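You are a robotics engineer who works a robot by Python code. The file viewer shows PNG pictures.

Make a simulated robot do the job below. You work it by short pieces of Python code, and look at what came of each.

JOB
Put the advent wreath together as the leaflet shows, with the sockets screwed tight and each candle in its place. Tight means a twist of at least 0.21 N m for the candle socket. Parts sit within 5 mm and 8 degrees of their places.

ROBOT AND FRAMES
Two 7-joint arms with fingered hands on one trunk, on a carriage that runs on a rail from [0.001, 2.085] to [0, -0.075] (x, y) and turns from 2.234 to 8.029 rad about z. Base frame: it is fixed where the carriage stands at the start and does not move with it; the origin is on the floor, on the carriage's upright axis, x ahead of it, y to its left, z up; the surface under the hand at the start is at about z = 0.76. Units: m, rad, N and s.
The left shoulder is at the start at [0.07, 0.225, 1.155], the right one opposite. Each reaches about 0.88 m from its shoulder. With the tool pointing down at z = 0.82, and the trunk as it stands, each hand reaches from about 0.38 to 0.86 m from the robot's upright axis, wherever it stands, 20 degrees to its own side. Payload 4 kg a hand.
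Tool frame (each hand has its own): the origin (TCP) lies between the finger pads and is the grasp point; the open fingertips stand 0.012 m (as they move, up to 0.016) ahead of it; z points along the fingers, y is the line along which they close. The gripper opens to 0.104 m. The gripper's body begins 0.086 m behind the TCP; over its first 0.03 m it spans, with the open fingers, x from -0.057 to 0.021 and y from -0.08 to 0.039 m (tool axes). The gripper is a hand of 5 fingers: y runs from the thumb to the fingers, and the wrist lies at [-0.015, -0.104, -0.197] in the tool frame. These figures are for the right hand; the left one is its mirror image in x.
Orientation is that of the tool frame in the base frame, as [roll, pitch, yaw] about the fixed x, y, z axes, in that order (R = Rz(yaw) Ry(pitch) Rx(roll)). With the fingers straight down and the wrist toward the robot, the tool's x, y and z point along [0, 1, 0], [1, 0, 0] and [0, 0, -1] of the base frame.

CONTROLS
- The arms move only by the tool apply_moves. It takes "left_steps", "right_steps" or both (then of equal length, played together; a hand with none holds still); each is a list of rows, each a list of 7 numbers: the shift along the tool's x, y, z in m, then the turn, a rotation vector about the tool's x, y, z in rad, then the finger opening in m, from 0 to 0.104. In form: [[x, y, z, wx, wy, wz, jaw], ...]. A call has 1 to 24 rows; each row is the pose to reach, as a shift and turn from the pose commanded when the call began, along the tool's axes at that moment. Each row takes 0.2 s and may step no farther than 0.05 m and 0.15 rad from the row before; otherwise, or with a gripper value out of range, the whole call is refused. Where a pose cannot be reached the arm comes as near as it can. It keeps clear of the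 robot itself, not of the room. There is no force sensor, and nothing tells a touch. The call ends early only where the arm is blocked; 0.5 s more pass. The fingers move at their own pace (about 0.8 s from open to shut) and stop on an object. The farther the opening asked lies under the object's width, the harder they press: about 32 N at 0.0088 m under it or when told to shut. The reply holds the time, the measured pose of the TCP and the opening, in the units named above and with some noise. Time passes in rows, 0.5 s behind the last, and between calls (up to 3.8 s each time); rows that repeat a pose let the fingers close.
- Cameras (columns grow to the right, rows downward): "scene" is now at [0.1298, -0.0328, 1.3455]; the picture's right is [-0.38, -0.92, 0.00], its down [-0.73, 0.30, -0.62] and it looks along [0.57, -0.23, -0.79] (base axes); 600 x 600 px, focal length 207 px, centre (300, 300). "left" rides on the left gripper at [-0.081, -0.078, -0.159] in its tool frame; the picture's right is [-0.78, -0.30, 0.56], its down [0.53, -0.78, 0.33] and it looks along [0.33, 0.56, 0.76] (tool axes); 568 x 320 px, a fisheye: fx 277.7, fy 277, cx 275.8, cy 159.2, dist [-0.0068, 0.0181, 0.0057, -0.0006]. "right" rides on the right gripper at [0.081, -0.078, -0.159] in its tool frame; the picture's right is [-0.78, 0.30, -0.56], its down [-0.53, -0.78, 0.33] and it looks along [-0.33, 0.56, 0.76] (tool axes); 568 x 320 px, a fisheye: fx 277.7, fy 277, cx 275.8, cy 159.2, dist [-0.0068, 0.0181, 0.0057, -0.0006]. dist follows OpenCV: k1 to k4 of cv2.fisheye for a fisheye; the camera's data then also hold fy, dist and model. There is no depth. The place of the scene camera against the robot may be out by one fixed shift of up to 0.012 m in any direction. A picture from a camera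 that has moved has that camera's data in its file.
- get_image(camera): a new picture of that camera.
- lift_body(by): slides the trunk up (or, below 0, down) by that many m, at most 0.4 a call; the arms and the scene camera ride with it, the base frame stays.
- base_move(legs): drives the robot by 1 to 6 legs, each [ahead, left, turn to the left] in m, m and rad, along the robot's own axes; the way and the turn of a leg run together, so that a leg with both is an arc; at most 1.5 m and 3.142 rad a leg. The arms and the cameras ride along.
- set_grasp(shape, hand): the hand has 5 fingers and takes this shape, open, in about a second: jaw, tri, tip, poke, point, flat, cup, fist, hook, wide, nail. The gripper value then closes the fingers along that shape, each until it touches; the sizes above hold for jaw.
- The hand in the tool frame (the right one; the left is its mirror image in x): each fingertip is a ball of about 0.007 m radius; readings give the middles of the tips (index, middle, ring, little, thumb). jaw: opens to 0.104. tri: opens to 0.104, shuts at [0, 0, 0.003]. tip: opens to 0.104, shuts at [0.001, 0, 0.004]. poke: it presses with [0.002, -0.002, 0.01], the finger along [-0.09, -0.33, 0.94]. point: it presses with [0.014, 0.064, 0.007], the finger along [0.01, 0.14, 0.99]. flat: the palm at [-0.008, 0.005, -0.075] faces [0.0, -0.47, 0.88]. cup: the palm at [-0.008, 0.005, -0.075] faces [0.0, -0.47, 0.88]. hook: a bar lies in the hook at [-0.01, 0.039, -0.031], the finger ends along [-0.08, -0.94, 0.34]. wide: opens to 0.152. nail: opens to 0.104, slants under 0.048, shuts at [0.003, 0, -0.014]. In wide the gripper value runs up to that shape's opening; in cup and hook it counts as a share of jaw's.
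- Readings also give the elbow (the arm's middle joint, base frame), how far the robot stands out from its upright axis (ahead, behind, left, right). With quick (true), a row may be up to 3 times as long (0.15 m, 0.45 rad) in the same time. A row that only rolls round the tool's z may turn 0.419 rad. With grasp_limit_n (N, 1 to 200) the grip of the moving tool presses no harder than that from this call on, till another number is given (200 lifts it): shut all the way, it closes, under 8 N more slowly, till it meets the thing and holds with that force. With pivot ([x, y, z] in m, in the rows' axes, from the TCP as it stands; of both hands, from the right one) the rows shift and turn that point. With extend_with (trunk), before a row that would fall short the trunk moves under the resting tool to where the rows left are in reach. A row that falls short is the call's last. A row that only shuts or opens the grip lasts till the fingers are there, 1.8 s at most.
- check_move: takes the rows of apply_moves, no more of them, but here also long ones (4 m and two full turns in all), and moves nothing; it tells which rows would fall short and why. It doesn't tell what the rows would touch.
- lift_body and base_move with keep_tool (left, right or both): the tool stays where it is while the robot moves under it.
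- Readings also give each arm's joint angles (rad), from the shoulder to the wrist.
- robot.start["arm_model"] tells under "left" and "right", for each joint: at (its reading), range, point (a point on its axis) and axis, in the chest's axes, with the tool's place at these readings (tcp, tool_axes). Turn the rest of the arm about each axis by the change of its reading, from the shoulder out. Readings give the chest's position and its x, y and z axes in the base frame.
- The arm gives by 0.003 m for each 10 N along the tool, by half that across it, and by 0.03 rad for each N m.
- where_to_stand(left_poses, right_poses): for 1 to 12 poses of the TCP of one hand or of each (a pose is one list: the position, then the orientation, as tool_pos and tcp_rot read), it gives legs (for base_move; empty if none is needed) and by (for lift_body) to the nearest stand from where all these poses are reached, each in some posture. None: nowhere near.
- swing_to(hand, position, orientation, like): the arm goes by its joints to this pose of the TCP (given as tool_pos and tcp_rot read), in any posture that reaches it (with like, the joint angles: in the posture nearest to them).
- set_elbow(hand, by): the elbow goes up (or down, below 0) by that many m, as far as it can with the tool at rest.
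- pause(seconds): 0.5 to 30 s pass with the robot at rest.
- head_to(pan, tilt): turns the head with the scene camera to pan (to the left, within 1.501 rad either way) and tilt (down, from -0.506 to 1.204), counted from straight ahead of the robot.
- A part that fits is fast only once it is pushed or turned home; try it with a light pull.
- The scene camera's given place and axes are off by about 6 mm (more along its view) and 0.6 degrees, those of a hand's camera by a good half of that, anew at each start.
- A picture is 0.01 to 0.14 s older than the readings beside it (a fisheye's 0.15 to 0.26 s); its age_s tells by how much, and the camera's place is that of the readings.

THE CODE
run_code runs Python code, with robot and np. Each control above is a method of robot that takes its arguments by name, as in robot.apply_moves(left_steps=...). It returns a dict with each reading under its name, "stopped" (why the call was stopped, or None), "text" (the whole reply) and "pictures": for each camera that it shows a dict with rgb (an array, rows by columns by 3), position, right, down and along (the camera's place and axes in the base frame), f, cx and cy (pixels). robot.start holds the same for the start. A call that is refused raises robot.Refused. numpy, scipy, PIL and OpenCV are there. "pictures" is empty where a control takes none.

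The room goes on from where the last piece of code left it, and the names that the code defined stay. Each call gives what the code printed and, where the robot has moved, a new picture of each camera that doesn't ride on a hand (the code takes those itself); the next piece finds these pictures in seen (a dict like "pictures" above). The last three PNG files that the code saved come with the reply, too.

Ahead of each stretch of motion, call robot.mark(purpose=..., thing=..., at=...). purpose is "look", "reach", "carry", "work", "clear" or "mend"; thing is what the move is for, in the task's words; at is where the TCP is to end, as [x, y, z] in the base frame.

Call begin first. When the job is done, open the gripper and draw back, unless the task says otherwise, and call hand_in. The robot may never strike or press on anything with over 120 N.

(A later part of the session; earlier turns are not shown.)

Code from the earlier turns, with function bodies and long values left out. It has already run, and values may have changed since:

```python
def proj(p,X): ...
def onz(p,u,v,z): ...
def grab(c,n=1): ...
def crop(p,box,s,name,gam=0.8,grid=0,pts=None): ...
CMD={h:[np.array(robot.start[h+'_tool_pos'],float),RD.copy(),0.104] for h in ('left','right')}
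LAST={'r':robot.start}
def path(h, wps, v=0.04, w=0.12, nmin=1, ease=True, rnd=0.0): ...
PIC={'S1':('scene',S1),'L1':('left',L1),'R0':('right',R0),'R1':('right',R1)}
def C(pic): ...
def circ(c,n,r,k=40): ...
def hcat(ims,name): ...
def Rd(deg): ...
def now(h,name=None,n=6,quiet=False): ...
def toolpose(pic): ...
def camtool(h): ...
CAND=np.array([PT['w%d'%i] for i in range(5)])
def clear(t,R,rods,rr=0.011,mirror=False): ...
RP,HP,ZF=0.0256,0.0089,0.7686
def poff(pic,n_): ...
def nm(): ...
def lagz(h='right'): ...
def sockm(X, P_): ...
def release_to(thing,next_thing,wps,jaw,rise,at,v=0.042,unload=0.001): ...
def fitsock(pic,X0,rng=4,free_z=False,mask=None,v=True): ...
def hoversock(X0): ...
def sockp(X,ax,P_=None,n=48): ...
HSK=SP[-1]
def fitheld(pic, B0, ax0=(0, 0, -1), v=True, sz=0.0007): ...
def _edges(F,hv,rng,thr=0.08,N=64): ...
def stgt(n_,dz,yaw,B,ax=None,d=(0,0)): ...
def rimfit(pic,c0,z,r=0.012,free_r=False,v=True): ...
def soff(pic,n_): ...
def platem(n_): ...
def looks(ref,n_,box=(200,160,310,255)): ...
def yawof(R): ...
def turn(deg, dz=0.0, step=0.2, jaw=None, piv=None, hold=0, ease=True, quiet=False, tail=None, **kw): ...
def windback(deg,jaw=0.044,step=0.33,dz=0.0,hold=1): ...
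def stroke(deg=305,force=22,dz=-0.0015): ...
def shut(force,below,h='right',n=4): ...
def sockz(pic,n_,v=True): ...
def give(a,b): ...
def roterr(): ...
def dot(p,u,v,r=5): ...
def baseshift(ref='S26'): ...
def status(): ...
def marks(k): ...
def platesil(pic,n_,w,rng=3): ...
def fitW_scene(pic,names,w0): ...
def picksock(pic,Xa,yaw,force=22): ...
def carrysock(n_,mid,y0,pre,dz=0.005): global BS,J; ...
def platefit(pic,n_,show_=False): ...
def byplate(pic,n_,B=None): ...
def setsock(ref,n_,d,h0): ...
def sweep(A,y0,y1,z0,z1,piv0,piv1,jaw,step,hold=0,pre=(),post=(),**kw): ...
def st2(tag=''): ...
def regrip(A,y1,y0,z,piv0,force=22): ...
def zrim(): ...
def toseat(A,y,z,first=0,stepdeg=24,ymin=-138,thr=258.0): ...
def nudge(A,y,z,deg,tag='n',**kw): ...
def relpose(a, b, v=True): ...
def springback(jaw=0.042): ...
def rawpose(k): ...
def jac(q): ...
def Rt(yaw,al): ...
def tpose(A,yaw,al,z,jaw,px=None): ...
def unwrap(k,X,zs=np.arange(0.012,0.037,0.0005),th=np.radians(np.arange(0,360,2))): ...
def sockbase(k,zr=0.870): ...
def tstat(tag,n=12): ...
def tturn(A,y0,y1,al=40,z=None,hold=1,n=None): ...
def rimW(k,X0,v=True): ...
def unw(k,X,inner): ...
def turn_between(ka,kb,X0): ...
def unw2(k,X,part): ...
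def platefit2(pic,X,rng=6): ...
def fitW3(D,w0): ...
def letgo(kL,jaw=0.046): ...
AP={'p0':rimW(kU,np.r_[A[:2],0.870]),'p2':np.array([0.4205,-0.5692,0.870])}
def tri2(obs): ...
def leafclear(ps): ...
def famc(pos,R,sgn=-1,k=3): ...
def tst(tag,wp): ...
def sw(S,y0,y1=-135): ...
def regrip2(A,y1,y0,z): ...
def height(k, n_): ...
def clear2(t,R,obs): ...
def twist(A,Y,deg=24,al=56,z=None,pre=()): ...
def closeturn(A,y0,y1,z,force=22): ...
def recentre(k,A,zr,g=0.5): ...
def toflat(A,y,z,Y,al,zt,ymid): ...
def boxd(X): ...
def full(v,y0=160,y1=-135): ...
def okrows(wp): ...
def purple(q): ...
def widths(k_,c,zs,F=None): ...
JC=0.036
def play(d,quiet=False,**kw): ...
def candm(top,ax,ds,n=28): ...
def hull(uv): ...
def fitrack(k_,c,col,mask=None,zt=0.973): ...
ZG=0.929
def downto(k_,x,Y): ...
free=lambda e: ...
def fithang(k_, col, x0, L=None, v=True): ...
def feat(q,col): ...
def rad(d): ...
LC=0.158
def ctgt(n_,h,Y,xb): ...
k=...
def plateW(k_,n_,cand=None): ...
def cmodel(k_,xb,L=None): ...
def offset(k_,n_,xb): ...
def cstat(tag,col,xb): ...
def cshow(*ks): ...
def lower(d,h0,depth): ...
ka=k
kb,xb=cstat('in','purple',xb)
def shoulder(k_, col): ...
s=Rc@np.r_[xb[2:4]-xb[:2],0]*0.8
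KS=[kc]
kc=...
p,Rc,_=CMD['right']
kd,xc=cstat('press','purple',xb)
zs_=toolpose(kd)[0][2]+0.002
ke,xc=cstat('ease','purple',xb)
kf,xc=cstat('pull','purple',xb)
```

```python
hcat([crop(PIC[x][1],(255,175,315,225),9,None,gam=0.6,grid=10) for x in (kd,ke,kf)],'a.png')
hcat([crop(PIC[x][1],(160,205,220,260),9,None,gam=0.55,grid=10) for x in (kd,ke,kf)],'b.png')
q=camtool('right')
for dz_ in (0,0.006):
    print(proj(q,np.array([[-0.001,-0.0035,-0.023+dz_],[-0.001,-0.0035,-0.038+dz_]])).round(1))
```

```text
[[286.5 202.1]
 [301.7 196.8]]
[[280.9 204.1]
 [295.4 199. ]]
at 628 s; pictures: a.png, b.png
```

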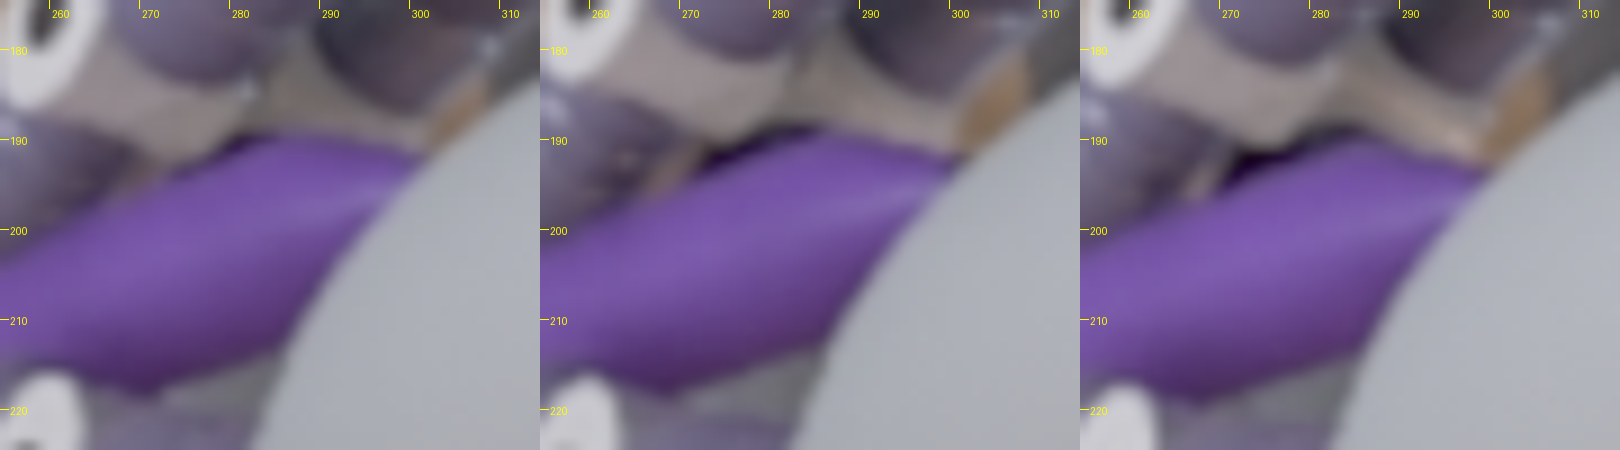

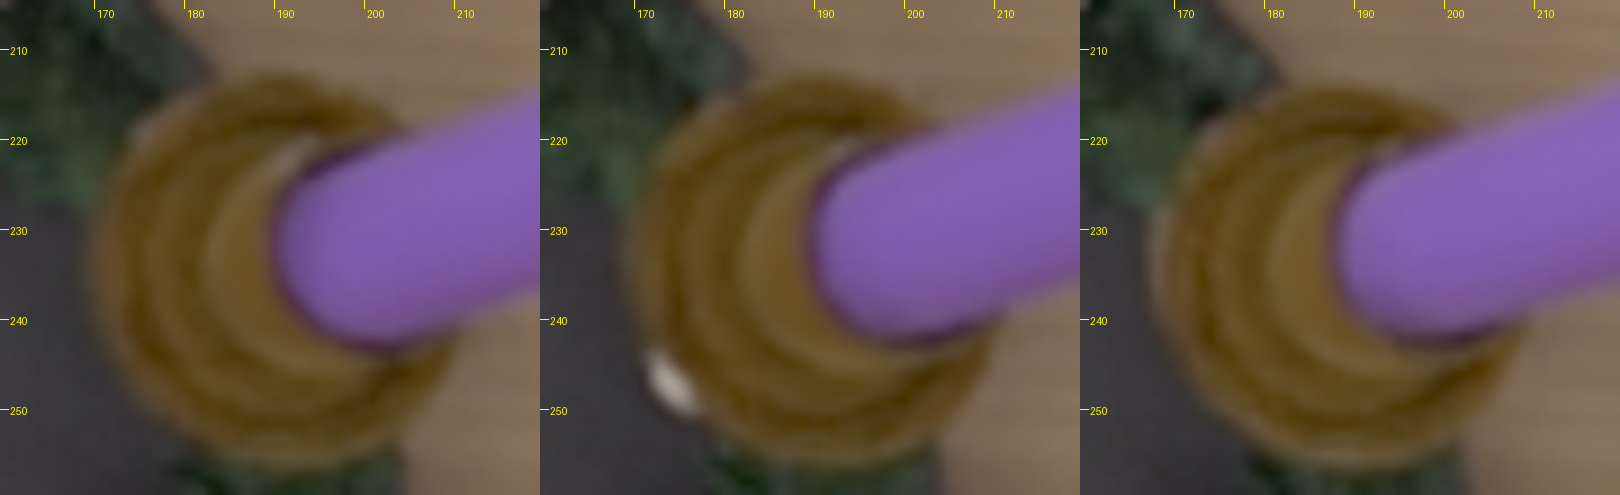

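```python
robot.mark(purpose='mend',thing='purple candle',at=[float(AP['p3'][0]),float(AP['p3'][1]),1.005])
p,Rc,_=CMD['right']; play({'right':[(p+[0,0,d_],Rc,0.0) for d_ in (0.0,0.003,0.010,0.017,0.020,0.020)]},grasp_limit_n=12,quiet=True)
k,xb=cstat('out','purple',xb); k=nm(); now('right',k,n=12); xb,e=fithang(k,'purple',xb,L=LC); d,E=offset(k,'p3',xb); print(shoulder(k,'purple')); PIC['Sc']=('scene',grab('scene',24))
crop(PIC[k][1],(160,205,230,265),12,'a.png',gam=0.55,grid=10,pts=proj(C(k),circ(AP['p3'],[0,0,1],0.012,24)))
ims=[]
for k_,X0 in (('R148',[0.4216,-0.5682,0.87]),('R155',[0.4216,-0.5682,0.87]),('R192',[0.5783,-0.1027,ZF+HSK]),('R216',[0.704,-0.1805,ZF+HSK])):
    X=rimW(k_,np.array(X0),False); c=proj(C(k_),X); b=(int(c[0])-22,int(c[1])-20,int(c[0])+22,int(c[1])+22)
    ims.append(crop(PIC[k_][1],b,9,None,gam=0.45,pts=proj(C(k_),np.r_[circ(X-[0,0,0.0215],[0,0,1],0.0108,20),[X-[0,0,0.0215]]])))
hcat(ims,'b.png')
```

```text
out R252 t 629.6 z 1.0333 lag [-0.2  0.1 -0.9] foot z 0.8753 hang [-0.9 -3.7  2.4 -5.8] gap 0.0053 tips [[9.0, 4.0, 4.0], [-9.0, 6.0, 4.0], [0.0, -17.0, 3.0]] None
right R253 tool [ 0.5634 -0.6072  1.0333] err mm [-0.2  0.1 -0.9] rot [-0.0028  0.001   0.0033]
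R253 hang [-0.8 -3.7  2.4 -5.8] L 0.158 n 55 med 0.25
  p0 plate - model [-0.7 -2.2] n 64 med 0.39 grow 0.47
  p3 plate - model [-0.   1.7] n 57 med 0.42 grow -0.08
  pc plate - model [ 0.4 -2.1] n 75 med 0.38 grow 0.68
R253 foot - rim centre (mm) [0.1 3.1 5.3]
[192.2 194.5]
at 630 s; pictures: scene, a.png, b.png
```

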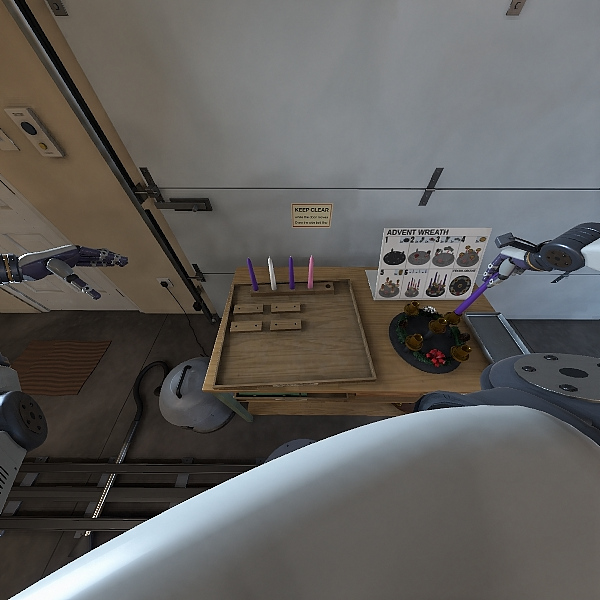

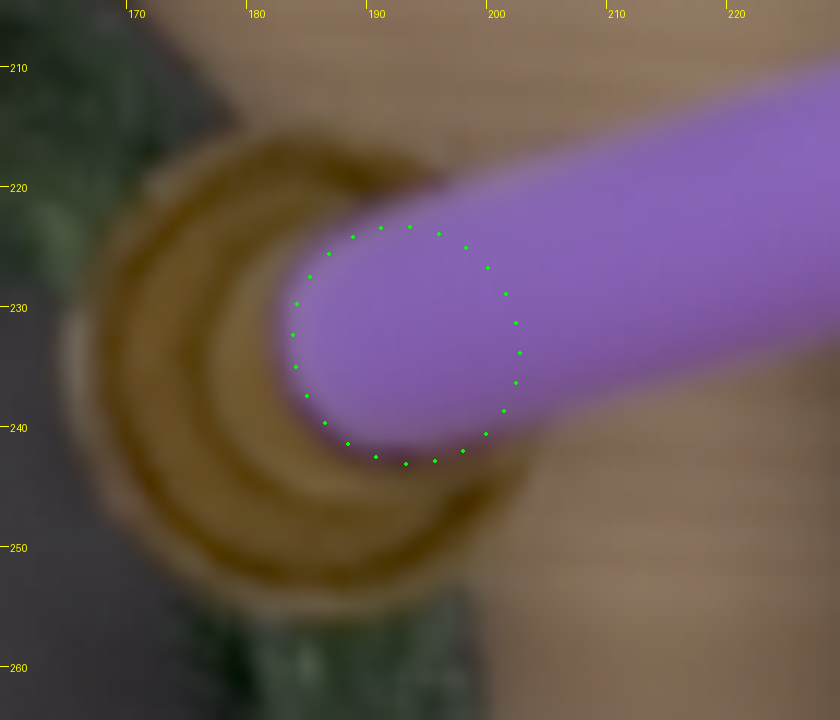

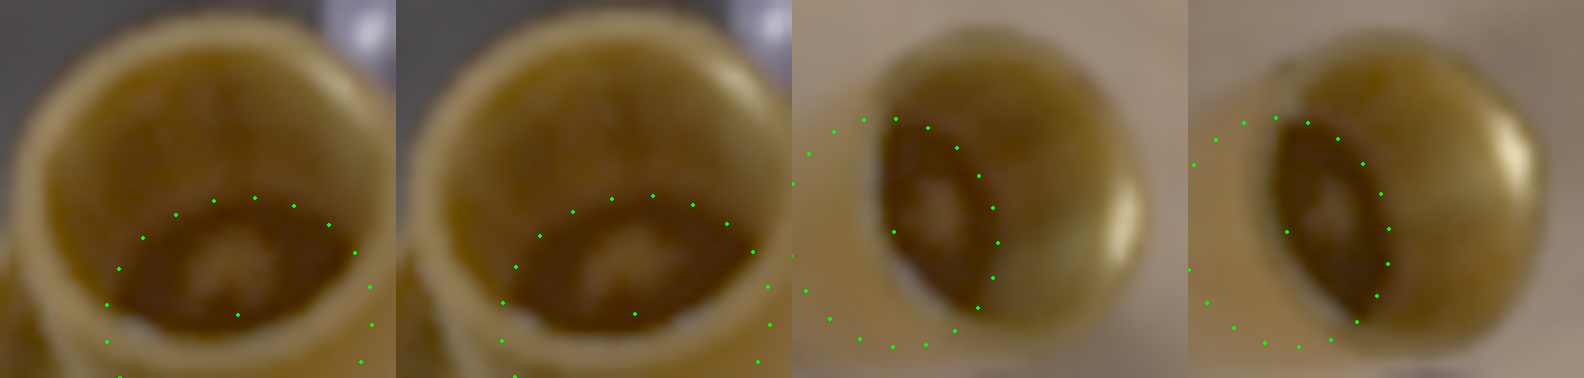

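```python
def plan(k_,uv,xb,zr):
    t,R=toolpose(k_); Xs=onz(C(k_),uv[0],uv[1],zr); p=CMD['right'][0]
    d_in=(Xs-(t+R@np.r_[xb[2:4],LC]))*[1,1,0]; d_up=(Xs-(t+R@np.r_[xb[:2],0]))*[1,1,0]; print('rim',Xs.round(4),'enter shift',(d_in*1000).round(1),'upright shift',(d_up*1000).round(1)); return p+d_in,p+d_up
pe,pu=plan(k,(194.2,233.8),xb,0.870); Rc=CMD['right'][1]
def at(p,z): return (np.r_[p[:2],z],Rc,0.0)
play({'right':[at(pe,1.033),at(pe,1.030),at(pe,1.026),at(pe,1.022),at(pe,1.022)]},quiet=True); k1,x1=cstat('in','purple',xb); s1=shoulder(k1,'purple'); print(s1); KS=[k1]
if lagz()<0.0015 and s1[0]-s1[1]>-3.0:
    robot.mark(purpose='work',thing='purple candle',at=[float(AP['p3'][0]),float(AP['p3'][1]),1.005])
    play({'right':[at((pe+pu)/2,1.018),at(pu,1.0145),at(pu,1.013),at(pu,1.013)]},grasp_limit_n=20,quiet=True); kc,xc=cstat('a','purple',xb); s=shoulder(kc,'purple'); print(s,round(s[0]-s[1],1)); KS.append(kc)
    for z_ in (1.010,1.007,1.003,0.999):
        play({'right':[at(pu,z_)]*2},quiet=True); kc,xc=cstat('b','purple',xb); s=shoulder(kc,'purple'); print(s,round(s[0]-s[1],1)); KS.append(kc)
hcat([crop(PIC[x][1],(160,165,310,265),3,None,gam=0.6,grid=10) for x in (KS[0],KS[len(KS)//2],KS[-1])],'a.png')
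```

```text
rim [ 0.5583 -0.6078  0.87  ] enter shift [-0.7 -4.8 -0. ] upright shift [-1.4 -1.4 -0. ]
in R254 t 630.8 z 1.0214 lag [ 0.5 -0.4 -0.6] foot z 0.8634 hang [-0.9 -3.9  2.3 -5.5] gap 0.0053 tips [[9.0, 4.0, 4.0], [-9.0, 6.0, 4.0], [0.0, -17.0, 3.0]] None
[192.2 194.5]
a R255 t 632.5 z 1.0134 lag [-0.8 -0.1  0.4] foot z 0.8554 hang [-1.  -4.2 -2.6 -1.9] gap 0.003 tips [[9.0, 3.0, 4.0], [-8.0, 7.0, 4.0], [0.0, -16.0, 3.0]] None
[193. 195.] -2.0
b R256 t 633.0 z 1.0102 lag [-1.1 -0.4  0.2] foot z 0.8522 hang [-1.1 -4.6 -1.8 -1.1] gap 0.0027 tips [[9.0, 3.0, 4.0], [-7.0, 6.0, 4.0], [0.0, -16.0, 3.0]] None
[193.3 195.1] -1.8
b R257 t 633.9 z 1.0084 lag [0.1 0.6 1.4] foot z 0.8504 hang [-1.  -4.4 -3.6  0. ] gap 0.002 tips [[9.0, 3.0, 4.0], [-6.0, 6.0, 5.0], [0.0, -17.0, 3.0]] None
[193.5 194.6] -1.1
b R258 t 634.8 z 1.0071 lag [0.4 0.2 4.1] foot z 0.8491 hang [ 0.9 -3.6 -4.7  0.7] gap 0.0035 tips [[10.0, 7.0, 5.0], [-10.0, 2.0, 3.0], [3.0, -13.0, 2.0]] None
[187.8 191.5] -3.7
b R259 t 635.7 z 1.0069 lag [0.1 1.5 7.9] foot z 0.8489 hang [ 4.9 -3.9 -4.3  0.6] gap 0.0025 tips [[8.0, 9.0, 6.0], [-12.0, 0.0, 2.0], [5.0, -12.0, 3.0]] None
[183.4 186.7] -3.3
at 636 s; pictures: scene, a.png
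```

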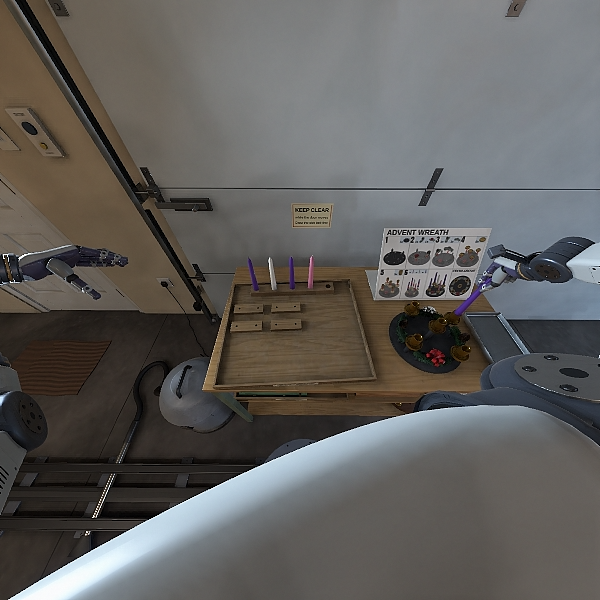

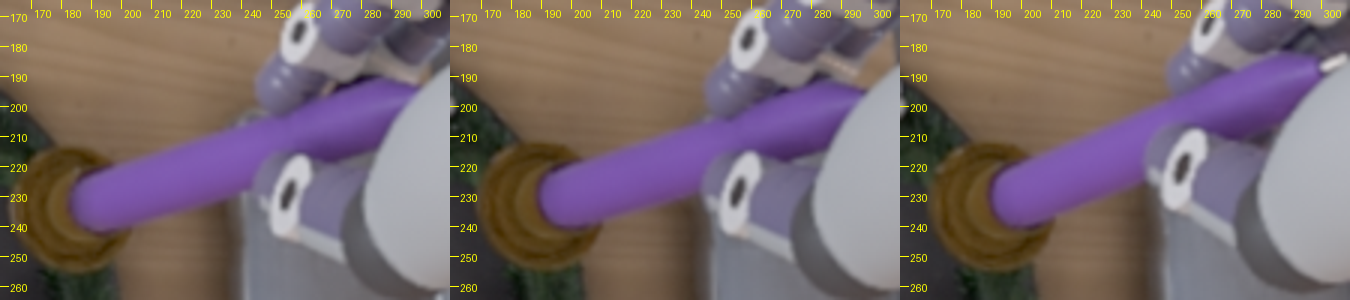

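```python
play({'right':[at(pu,1.005),at(pu,1.0085),at(pu,1.0085),at(pu,1.0085)]},grasp_limit_n=1,quiet=True); ke,xc=cstat('ease','purple',xb); print(shoulder(ke,'purple'))
play({'right':[at(pu,1.0115),at(pu,1.0145),at(pu,1.0145)]},quiet=True); kf,xc=cstat('pull','purple',xb); print(shoulder(kf,'purple'))
hcat([crop(PIC[x][1],(255,170,315,225),9,None,gam=0.6,grid=10) for x in (KS[-1],ke,kf)],'a.png')
hcat([crop(PIC[x][1],(160,205,220,260),9,None,gam=0.55,grid=10) for x in (KS[-1],ke,kf)],'b.png')
```

```text
ease R260 t 637.0 z 1.0089 lag [-0.7  0.   0.4] foot z 0.8509 hang [ 6.8 -3.9 -3.7  0.6] gap 0.0013 tips [[11.0, 10.0, 7.0], [-8.0, 1.0, 2.0], [-1.0, -14.0, 3.0]] None
[183.1 183.5]
pull R261 t 637.8 z 1.0148 lag [-0.6  0.3  0.3] foot z 0.8568 hang [ 6.3 -3.9 -2.1 -0.8] gap 0.002 tips [[10.0, 10.0, 6.0], [-8.0, 1.0, 2.0], [1.0, -15.0, 3.0]] None
[183.3 184.6]
at 638 s; pictures: scene, a.png, b.png
```

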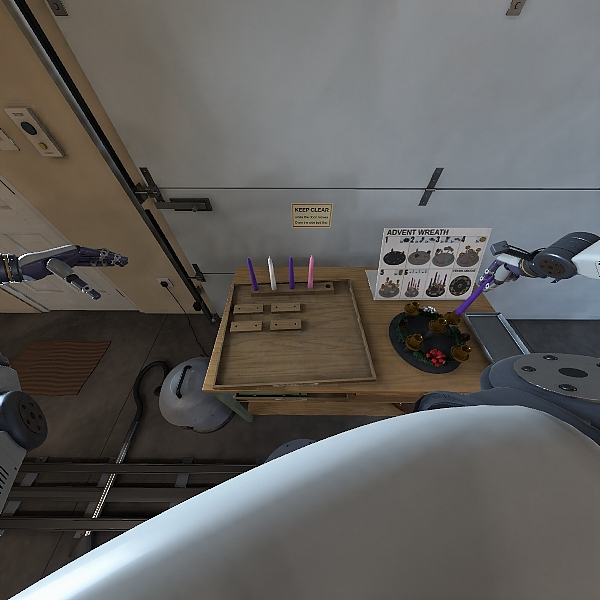

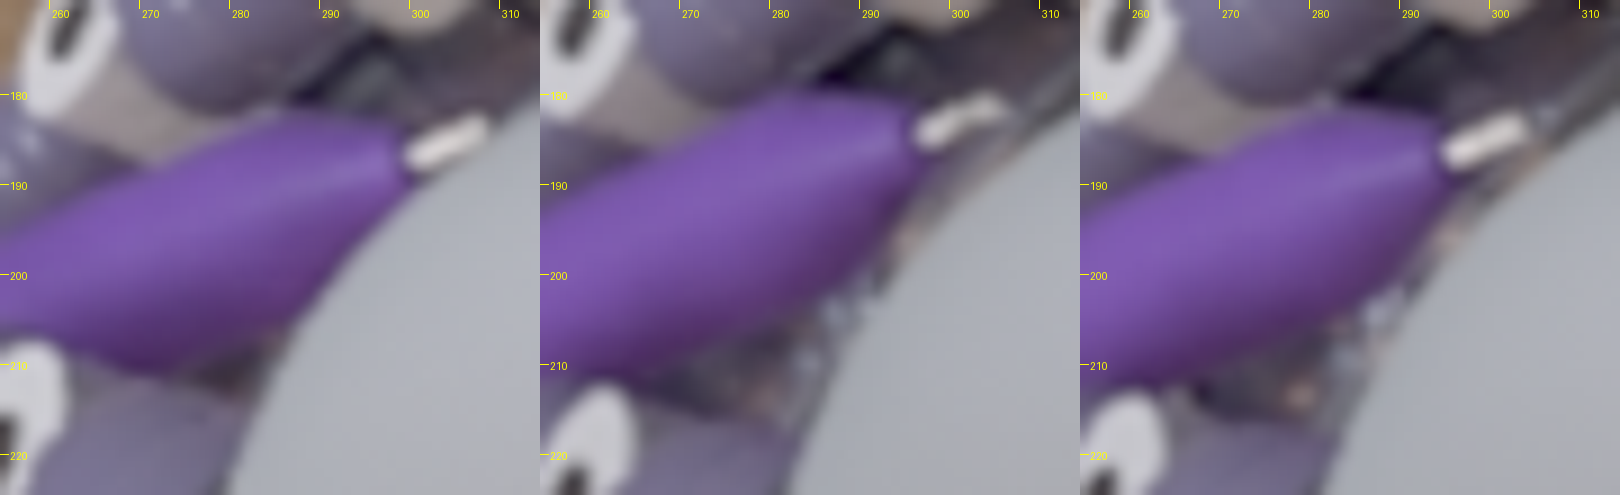

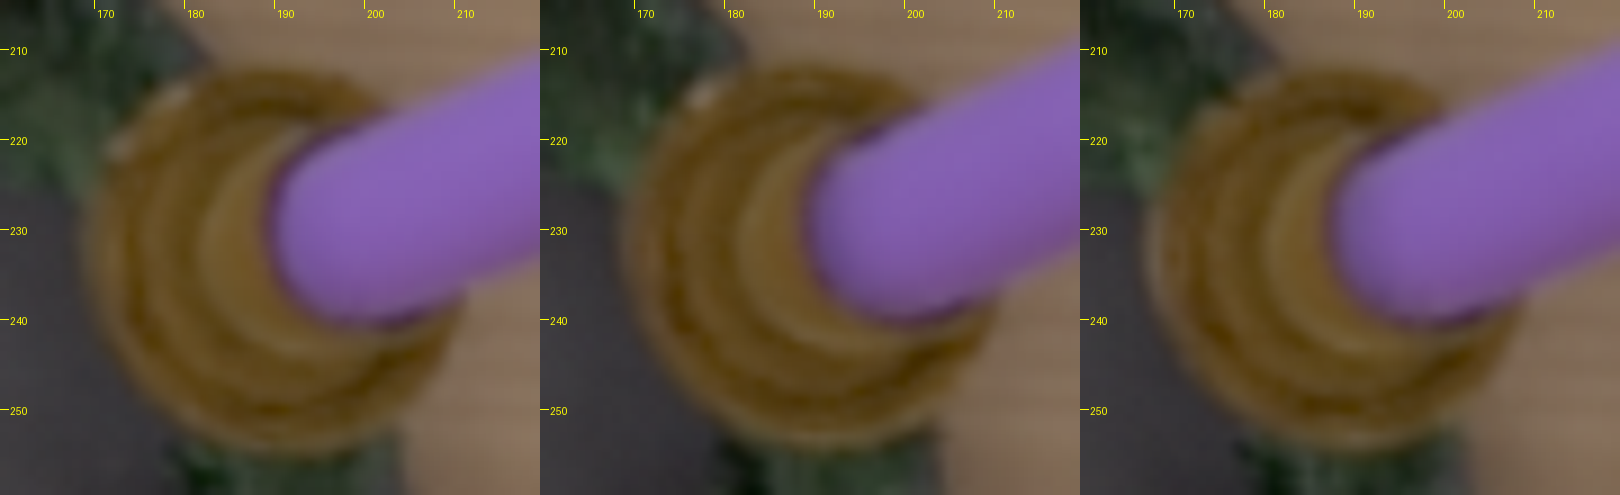

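```python
robot.mark(purpose='carry',thing='purple candle',at=[float(AP['p3'][0]),float(AP['p3'][1]),1.008])
pv=pu-Rc@np.array([0.0045,0,0])
play({'right':[at((pu+pv)/2,1.011),at(pv,1.008),at(pv,1.0062),at(pv,1.0062)]},grasp_limit_n=6,quiet=True); kg,xc=cstat('set','purple',xb)
robot.mark(purpose='clear',thing='purple candle',at=[float(pv[0]),float(pv[1]),1.085])
play({'right':[(np.r_[pv[:2],1.008],Rc,JC)]*2},grasp_limit_n=10,quiet=True); kh=nm(); now('right',kh,n=8)
hcat([crop(PIC[x][1],(160,160,320,270),5,None,gam=0.6,grid=10) for x in (kg,kh)],'a.png')
x_,e=fithang(kh,'purple',[0,-0.001,0,0],L=toolpose(kh)[0][2]-0.872)
```

```text
set R262 t 638.8 z 1.0071 lag [-0.8  0.8  0.9] foot z 0.8491 hang [ 6.2 -3.8  0.4  0. ] gap 0.0018 tips [[11.0, 9.0, 6.0], [-8.0, 1.0, 2.0], [-0.0, -14.0, 3.0]] None
right R263 tool [ 0.5596 -0.6119  1.0074] err mm [-0.7  0.8 -0.6] rot [-0.0034  0.002   0.0032]
R263 hang [ 0.5 -0.1  5.2 -4.6] L 0.13535454662497182 n 57 med 0.3
at 640 s; pictures: scene, a.png
```

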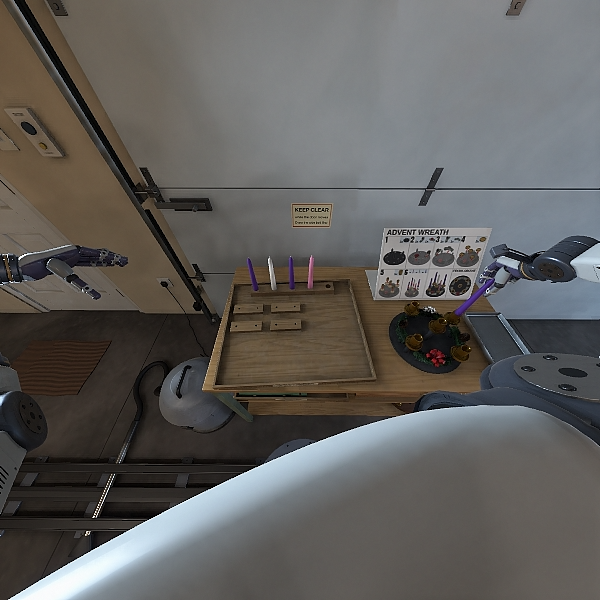

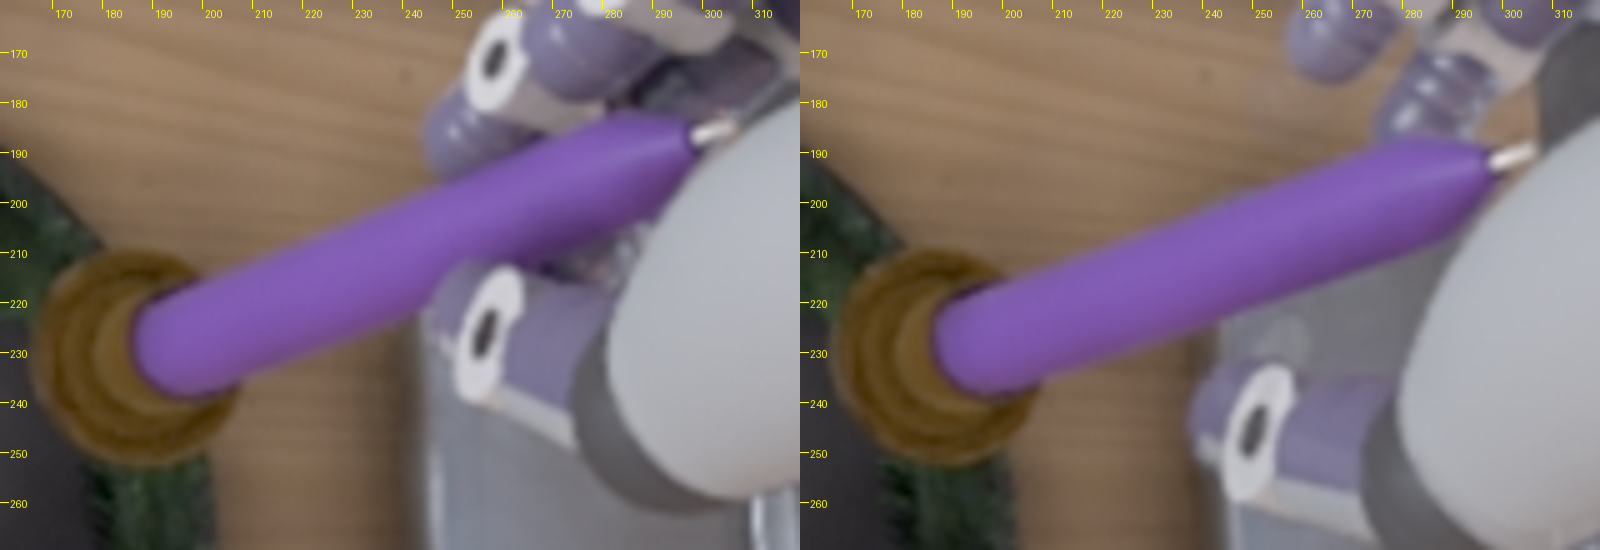

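```python
PLACED=[np.r_[AP['p3'][:2],1.054]]
def torack(i,Y,thing,mid):
    p,Rc,_=CMD['right']; T=np.r_[CAND[i][:2],0.997]
    wp=[(np.r_[p[:2],p[2]+0.078],Rc,JC)]+[(np.array(x),Rd(y),JC) for x,y in mid]
    ps=path('right',wp,v=0.04,w=0.14,rnd=0.5); cl=np.min([[c[0] for c in clear(t,R,PLACED,0.004)] for t,R,_ in ps[3:]],0); o=okrows([x[:2] for x in ps]); print('placed',cl,o)
    if o or cl.min()<8: return None
    robot.mark(purpose='reach',thing=thing,at=[float(T[0]),float(T[1]),ZG])
    r=play({'right':ps}); print(r['right_elbow'])
    if r['stopped']: return None
    k0=nm(); now('right',k0,n=6,quiet=True)
    ps=path('right',[(T+[-0.012,-0.010,0.016],Rd(Y),JC),(T,Rd(Y),JC)],v=0.04,w=0.14,rnd=0.6); o=okrows([x[:2] for x in ps]+[(T-[0,0,0.07],Rd(Y))]); print(o)
    if o: return None
    r=play({'right':ps+[ps[-1]]}); k=nm(); now('right',k,n=8); print(r['right_elbow']); return k
k=torack(1,25,'white candle',[([0.63,-0.33,1.075],-20)])
if k:
    x,e=fitrack(k,CAND[1],'white'); crop(PIC[k][1],(150,170,290,270),6,'a.png',gam=0.65,grid=10,pts=e); print(x-CAND[1][:2])
    kl=nm(); now('left',kl,n=16); crop(PIC[kl][1],(284,0,568,240),4,'b.png',gam=0.7,grid=20)
```

```text
placed [34] []
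right t 643.0 pos [ 0.6299 -0.331   1.0766] err mm [-0.1 -1.   1.6] rot err [ 0.003 -0.002 -0.003] gap 0.0368 q [0.813, 1.497, -0.883, 2.025, 0.871, -1.34, 1.33] stopped None
[0.3093, -0.5414, 1.285]
[]
right t 646.0 pos [0.7403 0.0743 0.9965] err mm [-1.1 -1.1 -0.5] rot err [-0.001  0.001  0.001] gap 0.0368 q [1.129, 0.393, -1.084, 1.133, 0.71, -1.114, 0.627] stopped None
right R265 tool [0.7405 0.0751 0.9968] err mm [-0.9 -0.4 -0.2] rot [-0.0013  0.0014  0.0018]
[0.4636, -0.2423, 1.176]
R265 candle [0.7418 0.0752] n 75 med 0.49 mean 0.43
[ 0.0005 -0.0003]
left R266 tool [0.5019 0.4386 1.1093] err mm [ 0.9 -0.  -0.7] rot [-0.0002 -0.0021  0.0006]
at 646 s; pictures: scene, a.png, b.png
```

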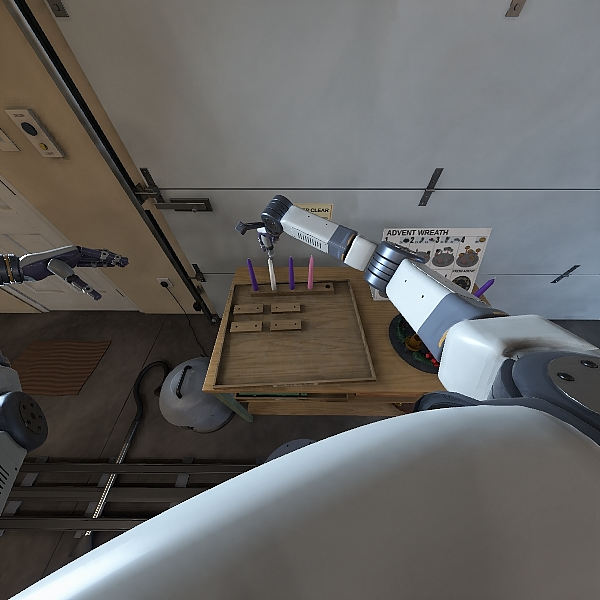

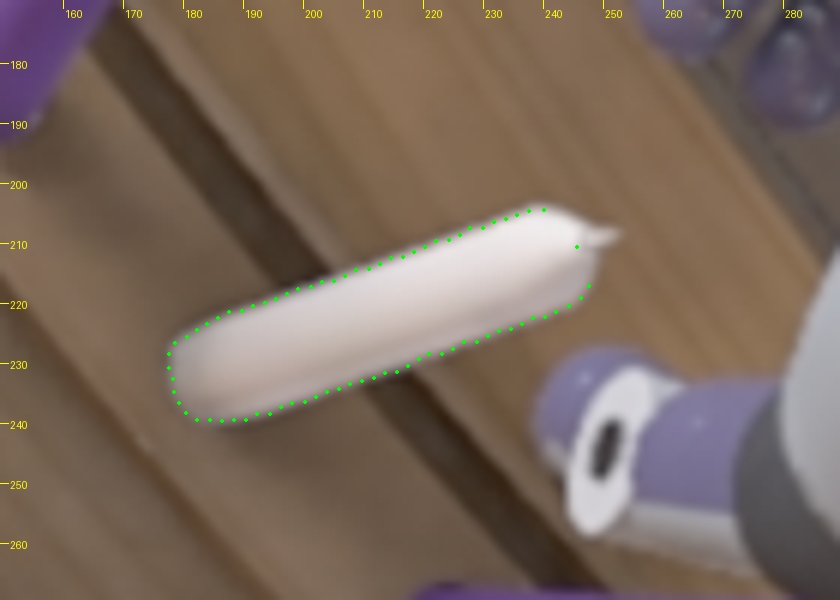

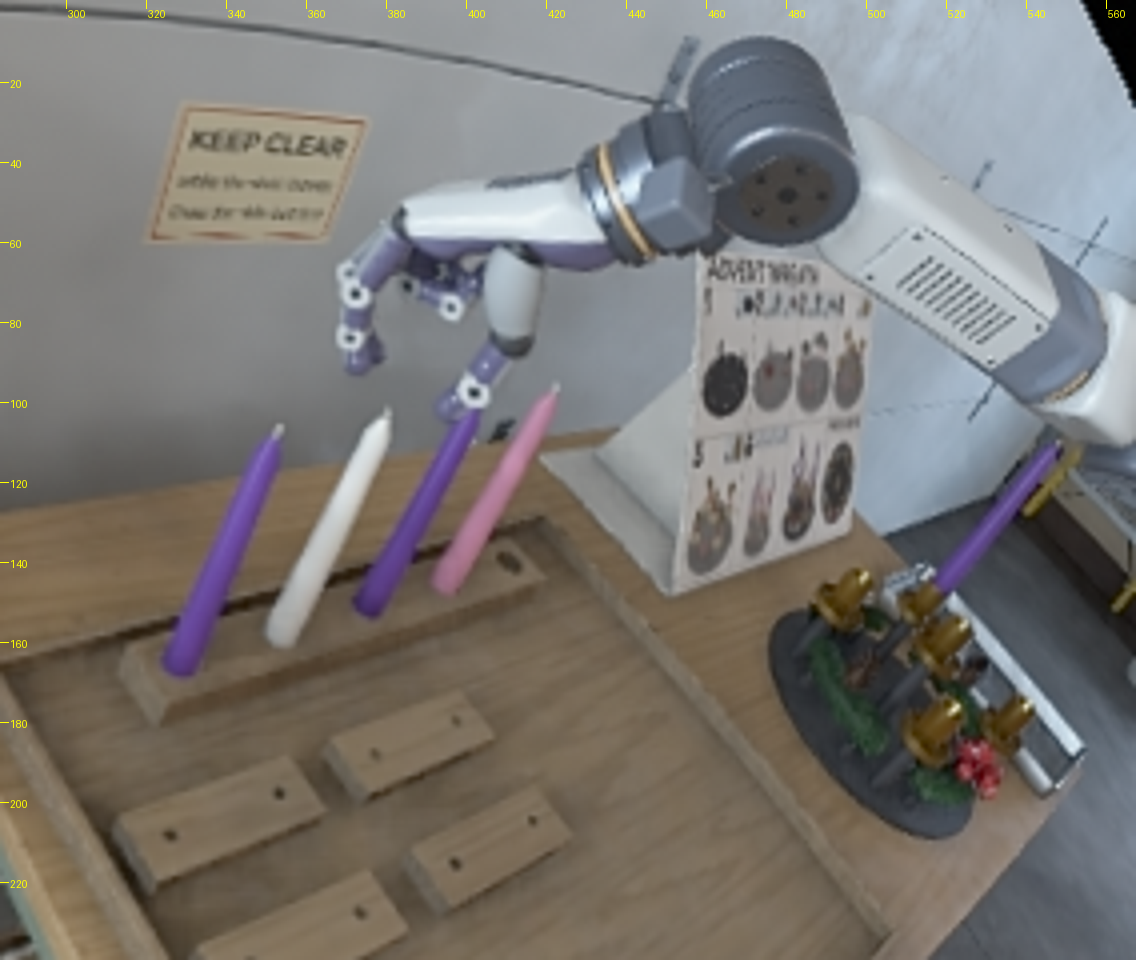

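```python
def pickc(k,x,Y,col,thing,n_):
    k1=downto(k,x,Y); x1,e=fitrack(k1,x,col,free); t,R=toolpose(k1); a=R.T@(np.r_[x1,t[2]]-t); print('in tool',(a*1000).round(1))
    if np.abs(a[:2]).max()>0.003: crop(PIC[k1][1],(180,150,320,270),6,'a.png',gam=0.65,grid=10,pts=e); return None
    p,Rc,_=CMD['right']; p=p+R@np.r_[a[0]-0.0003,0,0]*0.7; play({'right':[(p,Rc,0.0)]*5},grasp_limit_n=10,quiet=True)
    if LAST['r']['right_finger_gap']>0.011: shut(10,0.011,n=1)
    k2=nm(); now('right',k2,n=6,quiet=True); print('grip',LAST['r']['right_finger_gap'],LAST['r']['right_fingertips'][:2],LAST['r']['right_fingertips'][4]); la=nm(); now('left',la,n=16,quiet=True)
    robot.mark(purpose='carry',thing=thing,at=[float(AP[n_][0]),float(AP[n_][1]),float(AP[n_][2]+0.138)])
    play({'right':[(p+[0,0,d_],Rc,0.0) for d_ in (0.004,0.012,0.022,0.034,0.043,0.045)]},quiet=True); k3=nm(); now('right',k3,n=8); lb=nm(); now('left',lb,n=16,quiet=True)
    xb,e=fithang(k3,col,[-0.0005,-0.0035,-0.0015,-0.004],L=LC); return k1,k2,k3,la,lb,xb,e
LC=0.1596
o=pickc(k,x,25,'white','white candle','pc')
if o:
    k1,k2,k3,la,lb,xb,e=o
    crop(PIC[k3][1],(170,150,320,280),5,'a.png',gam=0.65,grid=10,pts=e)
    t,R=toolpose(k3); B=t+R@np.r_[xb[2:4],LC]; t2,R2=toolpose(k2); print(B,t2)
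    hcat([crop(PIC[la][1],(335,125,385,175),14,None,gam=0.8,grid=10,pts=proj(C(la),circ(np.r_[x,0.792],[0,0,1],0.0108,20))),crop(PIC[lb][1],(335,125,385,175),14,None,gam=0.8,grid=10,pts=proj(C(lb),circ(B,[0,0,1],0.0108,20)))],'b.png')
```

```text
right t 647.6 pos [0.7415 0.0747 0.9293] err mm [-1.  -0.4  0.3] rot err [ 0.    -0.     0.001] gap 0.0368 q [1.061, 0.353, -1.129, 1.016, 0.675, -0.969, 0.632] stopped None
right R267 tool [0.7417 0.0751 0.9296] err mm [-0.8  0.   0.6] rot [-0.0004  0.0002  0.0013]
R267 candle [0.7404 0.075 ] n 57 med 0.26 mean 0.26
in tool [ 0.4 -1.2  0. ]
grip 0.0051 [[0.0089, 0.0083, 0.0048], [-0.0091, 0.0106, 0.0038]] [-0.0001, -0.0122, 0.0028]
right R270 tool [0.7411 0.0763 0.9739] err mm [-1.4  1.1 -0.1] rot [0.     0.0005 0.001 ]
R270 hang [ 2.4 -3.6 -2.  -3.4] L 0.1596 n 55 med 0.24
[0.7388 0.073  0.8143] [0.7418 0.0749 0.9298]
at 652 s; pictures: scene, a.png, b.png
```

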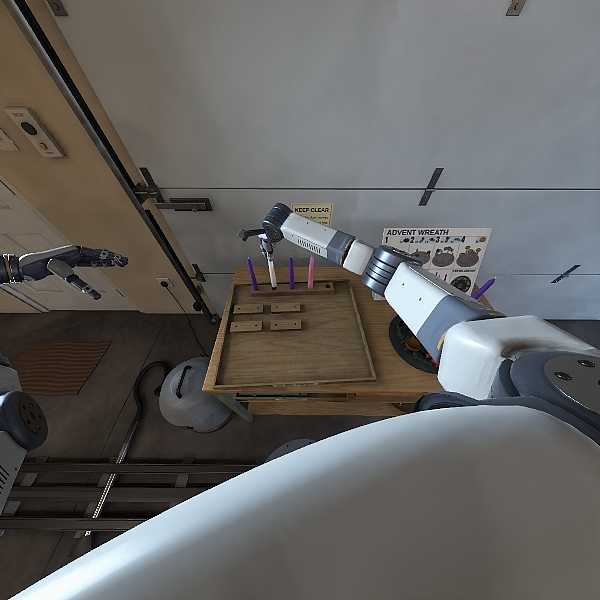

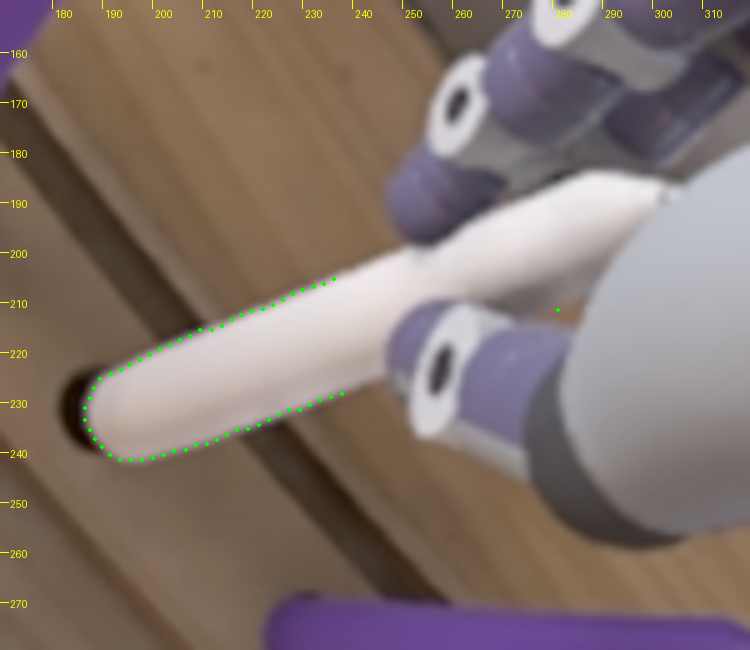

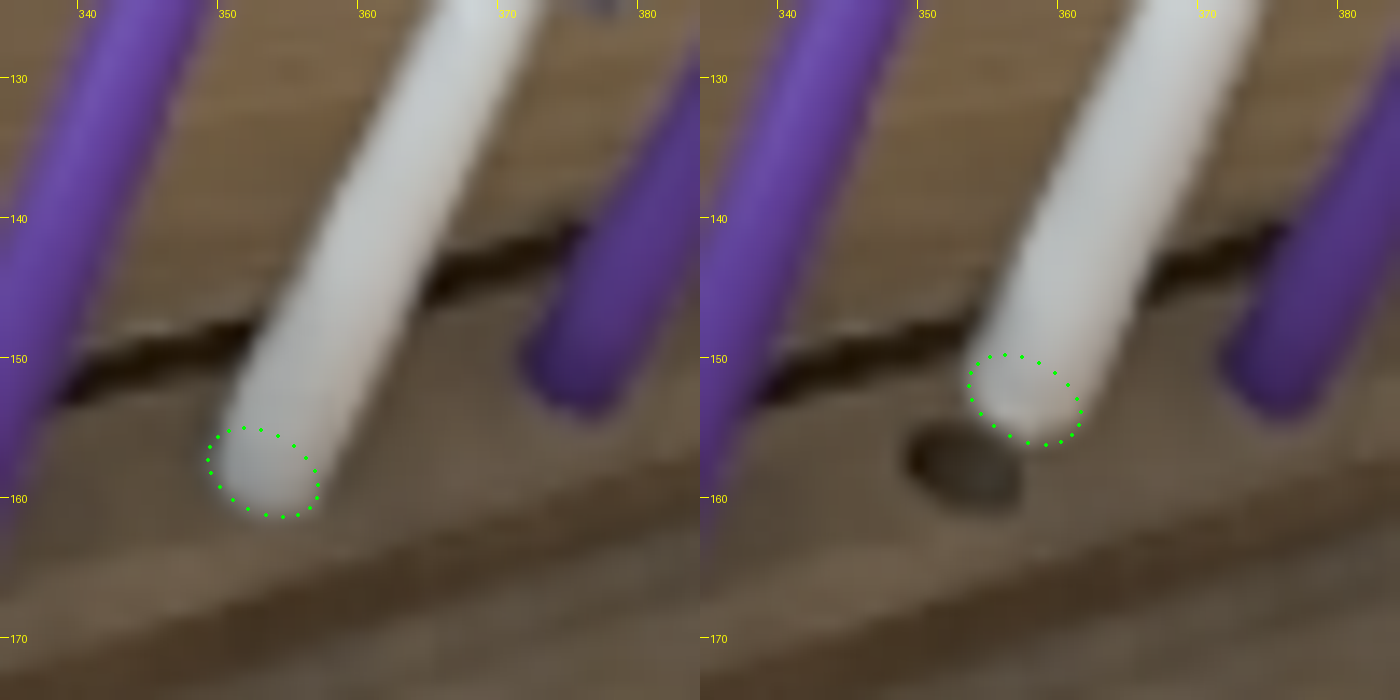

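```python
def topxy():
    tp=np.array(LAST['r']['right_fingertips']); return np.array([(tp[4,0]+(tp[0,0]+tp[1,0])/2)/2-0.0005,tp[4,1]+0.0128])
def carryc(n_,col,xb,mid,YP):
    tg=ctgt(n_,0.008,YP,xb); wp=[(np.array(x),Rd(y),0.0) for x,y in mid]+[(tg[0]+[0.0,0.006,0.03],tg[1],0.0),tg]
    ps=path('right',wp,v=0.036,w=0.14,rnd=0.7); o=okrows([x[:2] for x in ps[1::2]]+[tg[:2],(tg[0]-[0,0,0.04],tg[1])])
    rods=PLACED+[CAND[i] for i in LEFT]; c1=np.min([[c[0] for c in clear(t,R,rods,0.007)] for t,R,_ in ps],0)
    c2=[round(min(np.linalg.norm(t[:2]-c[:2])-0.021 if t[2]-LC<c[2]+0.01 else 1 for t,R,_ in ps)*1000) for c in rods]
    c3=[round(min(np.linalg.norm(t[:2]-AP[m_][:2])-0.026 if t[2]-LC<AP[m_][2]+0.008 else 1 for t,R,_ in ps)*1000) for m_ in AP if m_!=n_]; print(o,len(ps),'hand',c1,'candle',c2,'sockets',c3)
    if o or c1.min()<12 or min(c2)<30 or min(c3)<15: return None
    r=play({'right':ps+[ps[-1]]}); k=nm(); now('right',k,n=12); print(r['right_elbow'])
    if r['stopped']: return None
    xb,e=fithang(k,col,np.r_[topxy(),xb[2:4]],L=LC); d,E=offset(k,n_,xb)
    crop(PIC[k][1],(160,205,230,265),14,'a.png',gam=0.55,grid=10,pts=np.r_[proj(C(k),circ(AP[n_],[0,0,1],0.012,24)),e]); crop(PIC[k][1],(0,0,568,320),2,'b.png',gam=0.7); return k,xb,d
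LC=0.159; LEFT=[0,2,3]
xb,e=fithang(k3,'white',np.r_[topxy(),xb[2:4]],L=LC)
o=carryc('pc','white',xb,[([0.675,0.035,1.03],18),([0.565,-0.28,1.10],-10)],-22)
if o: k,xb,d=o
```

```text
R270 hang [-0.5 -0.3 -2.  -3.4] L 0.159 n 52 med 0.24
[] 22 hand [56 54 53 89] candle [79, 64, 50, 89] sockets [471, 617, 474, 614]
right t 656.7 pos [ 0.512  -0.5162  1.0584] err mm [-1.9  1.2  0.4] rot err [-0.007 -0.001  0.002] gap 0.0047 q [0.826, 2.142, -1.351, 2.1, 0.967, -0.637, 1.246] stopped None
right R272 tool [ 0.5119 -0.5161  1.0582] err mm [-2.1  1.2  0.2] rot [-0.0052 -0.0014  0.0026]
[0.1468, -0.5655, 1.4223]
R272 hang [-1.1  0.4 -0.7 -2.8] L 0.159 n 51 med 0.27
  p0 plate - model [-2.9 -2. ] n 66 med 0.32 grow 0.89
  p2 plate - model [-0.1 -1.8] n 42 med 0.21 grow 0.59
  p1 plate - model [-1.7 -2.4] n 78 med 0.32 grow 0.39
  p3 plate - model [-2.2  0.7] n 24 med 0.19 grow -0.2
  pc plate - model [-2.5 -1.2] n 53 med 0.13 grow 1.58
R272 foot - rim centre (mm) [1.5 2.7 8.2]
at 657 s; pictures: scene, a.png, b.png
```

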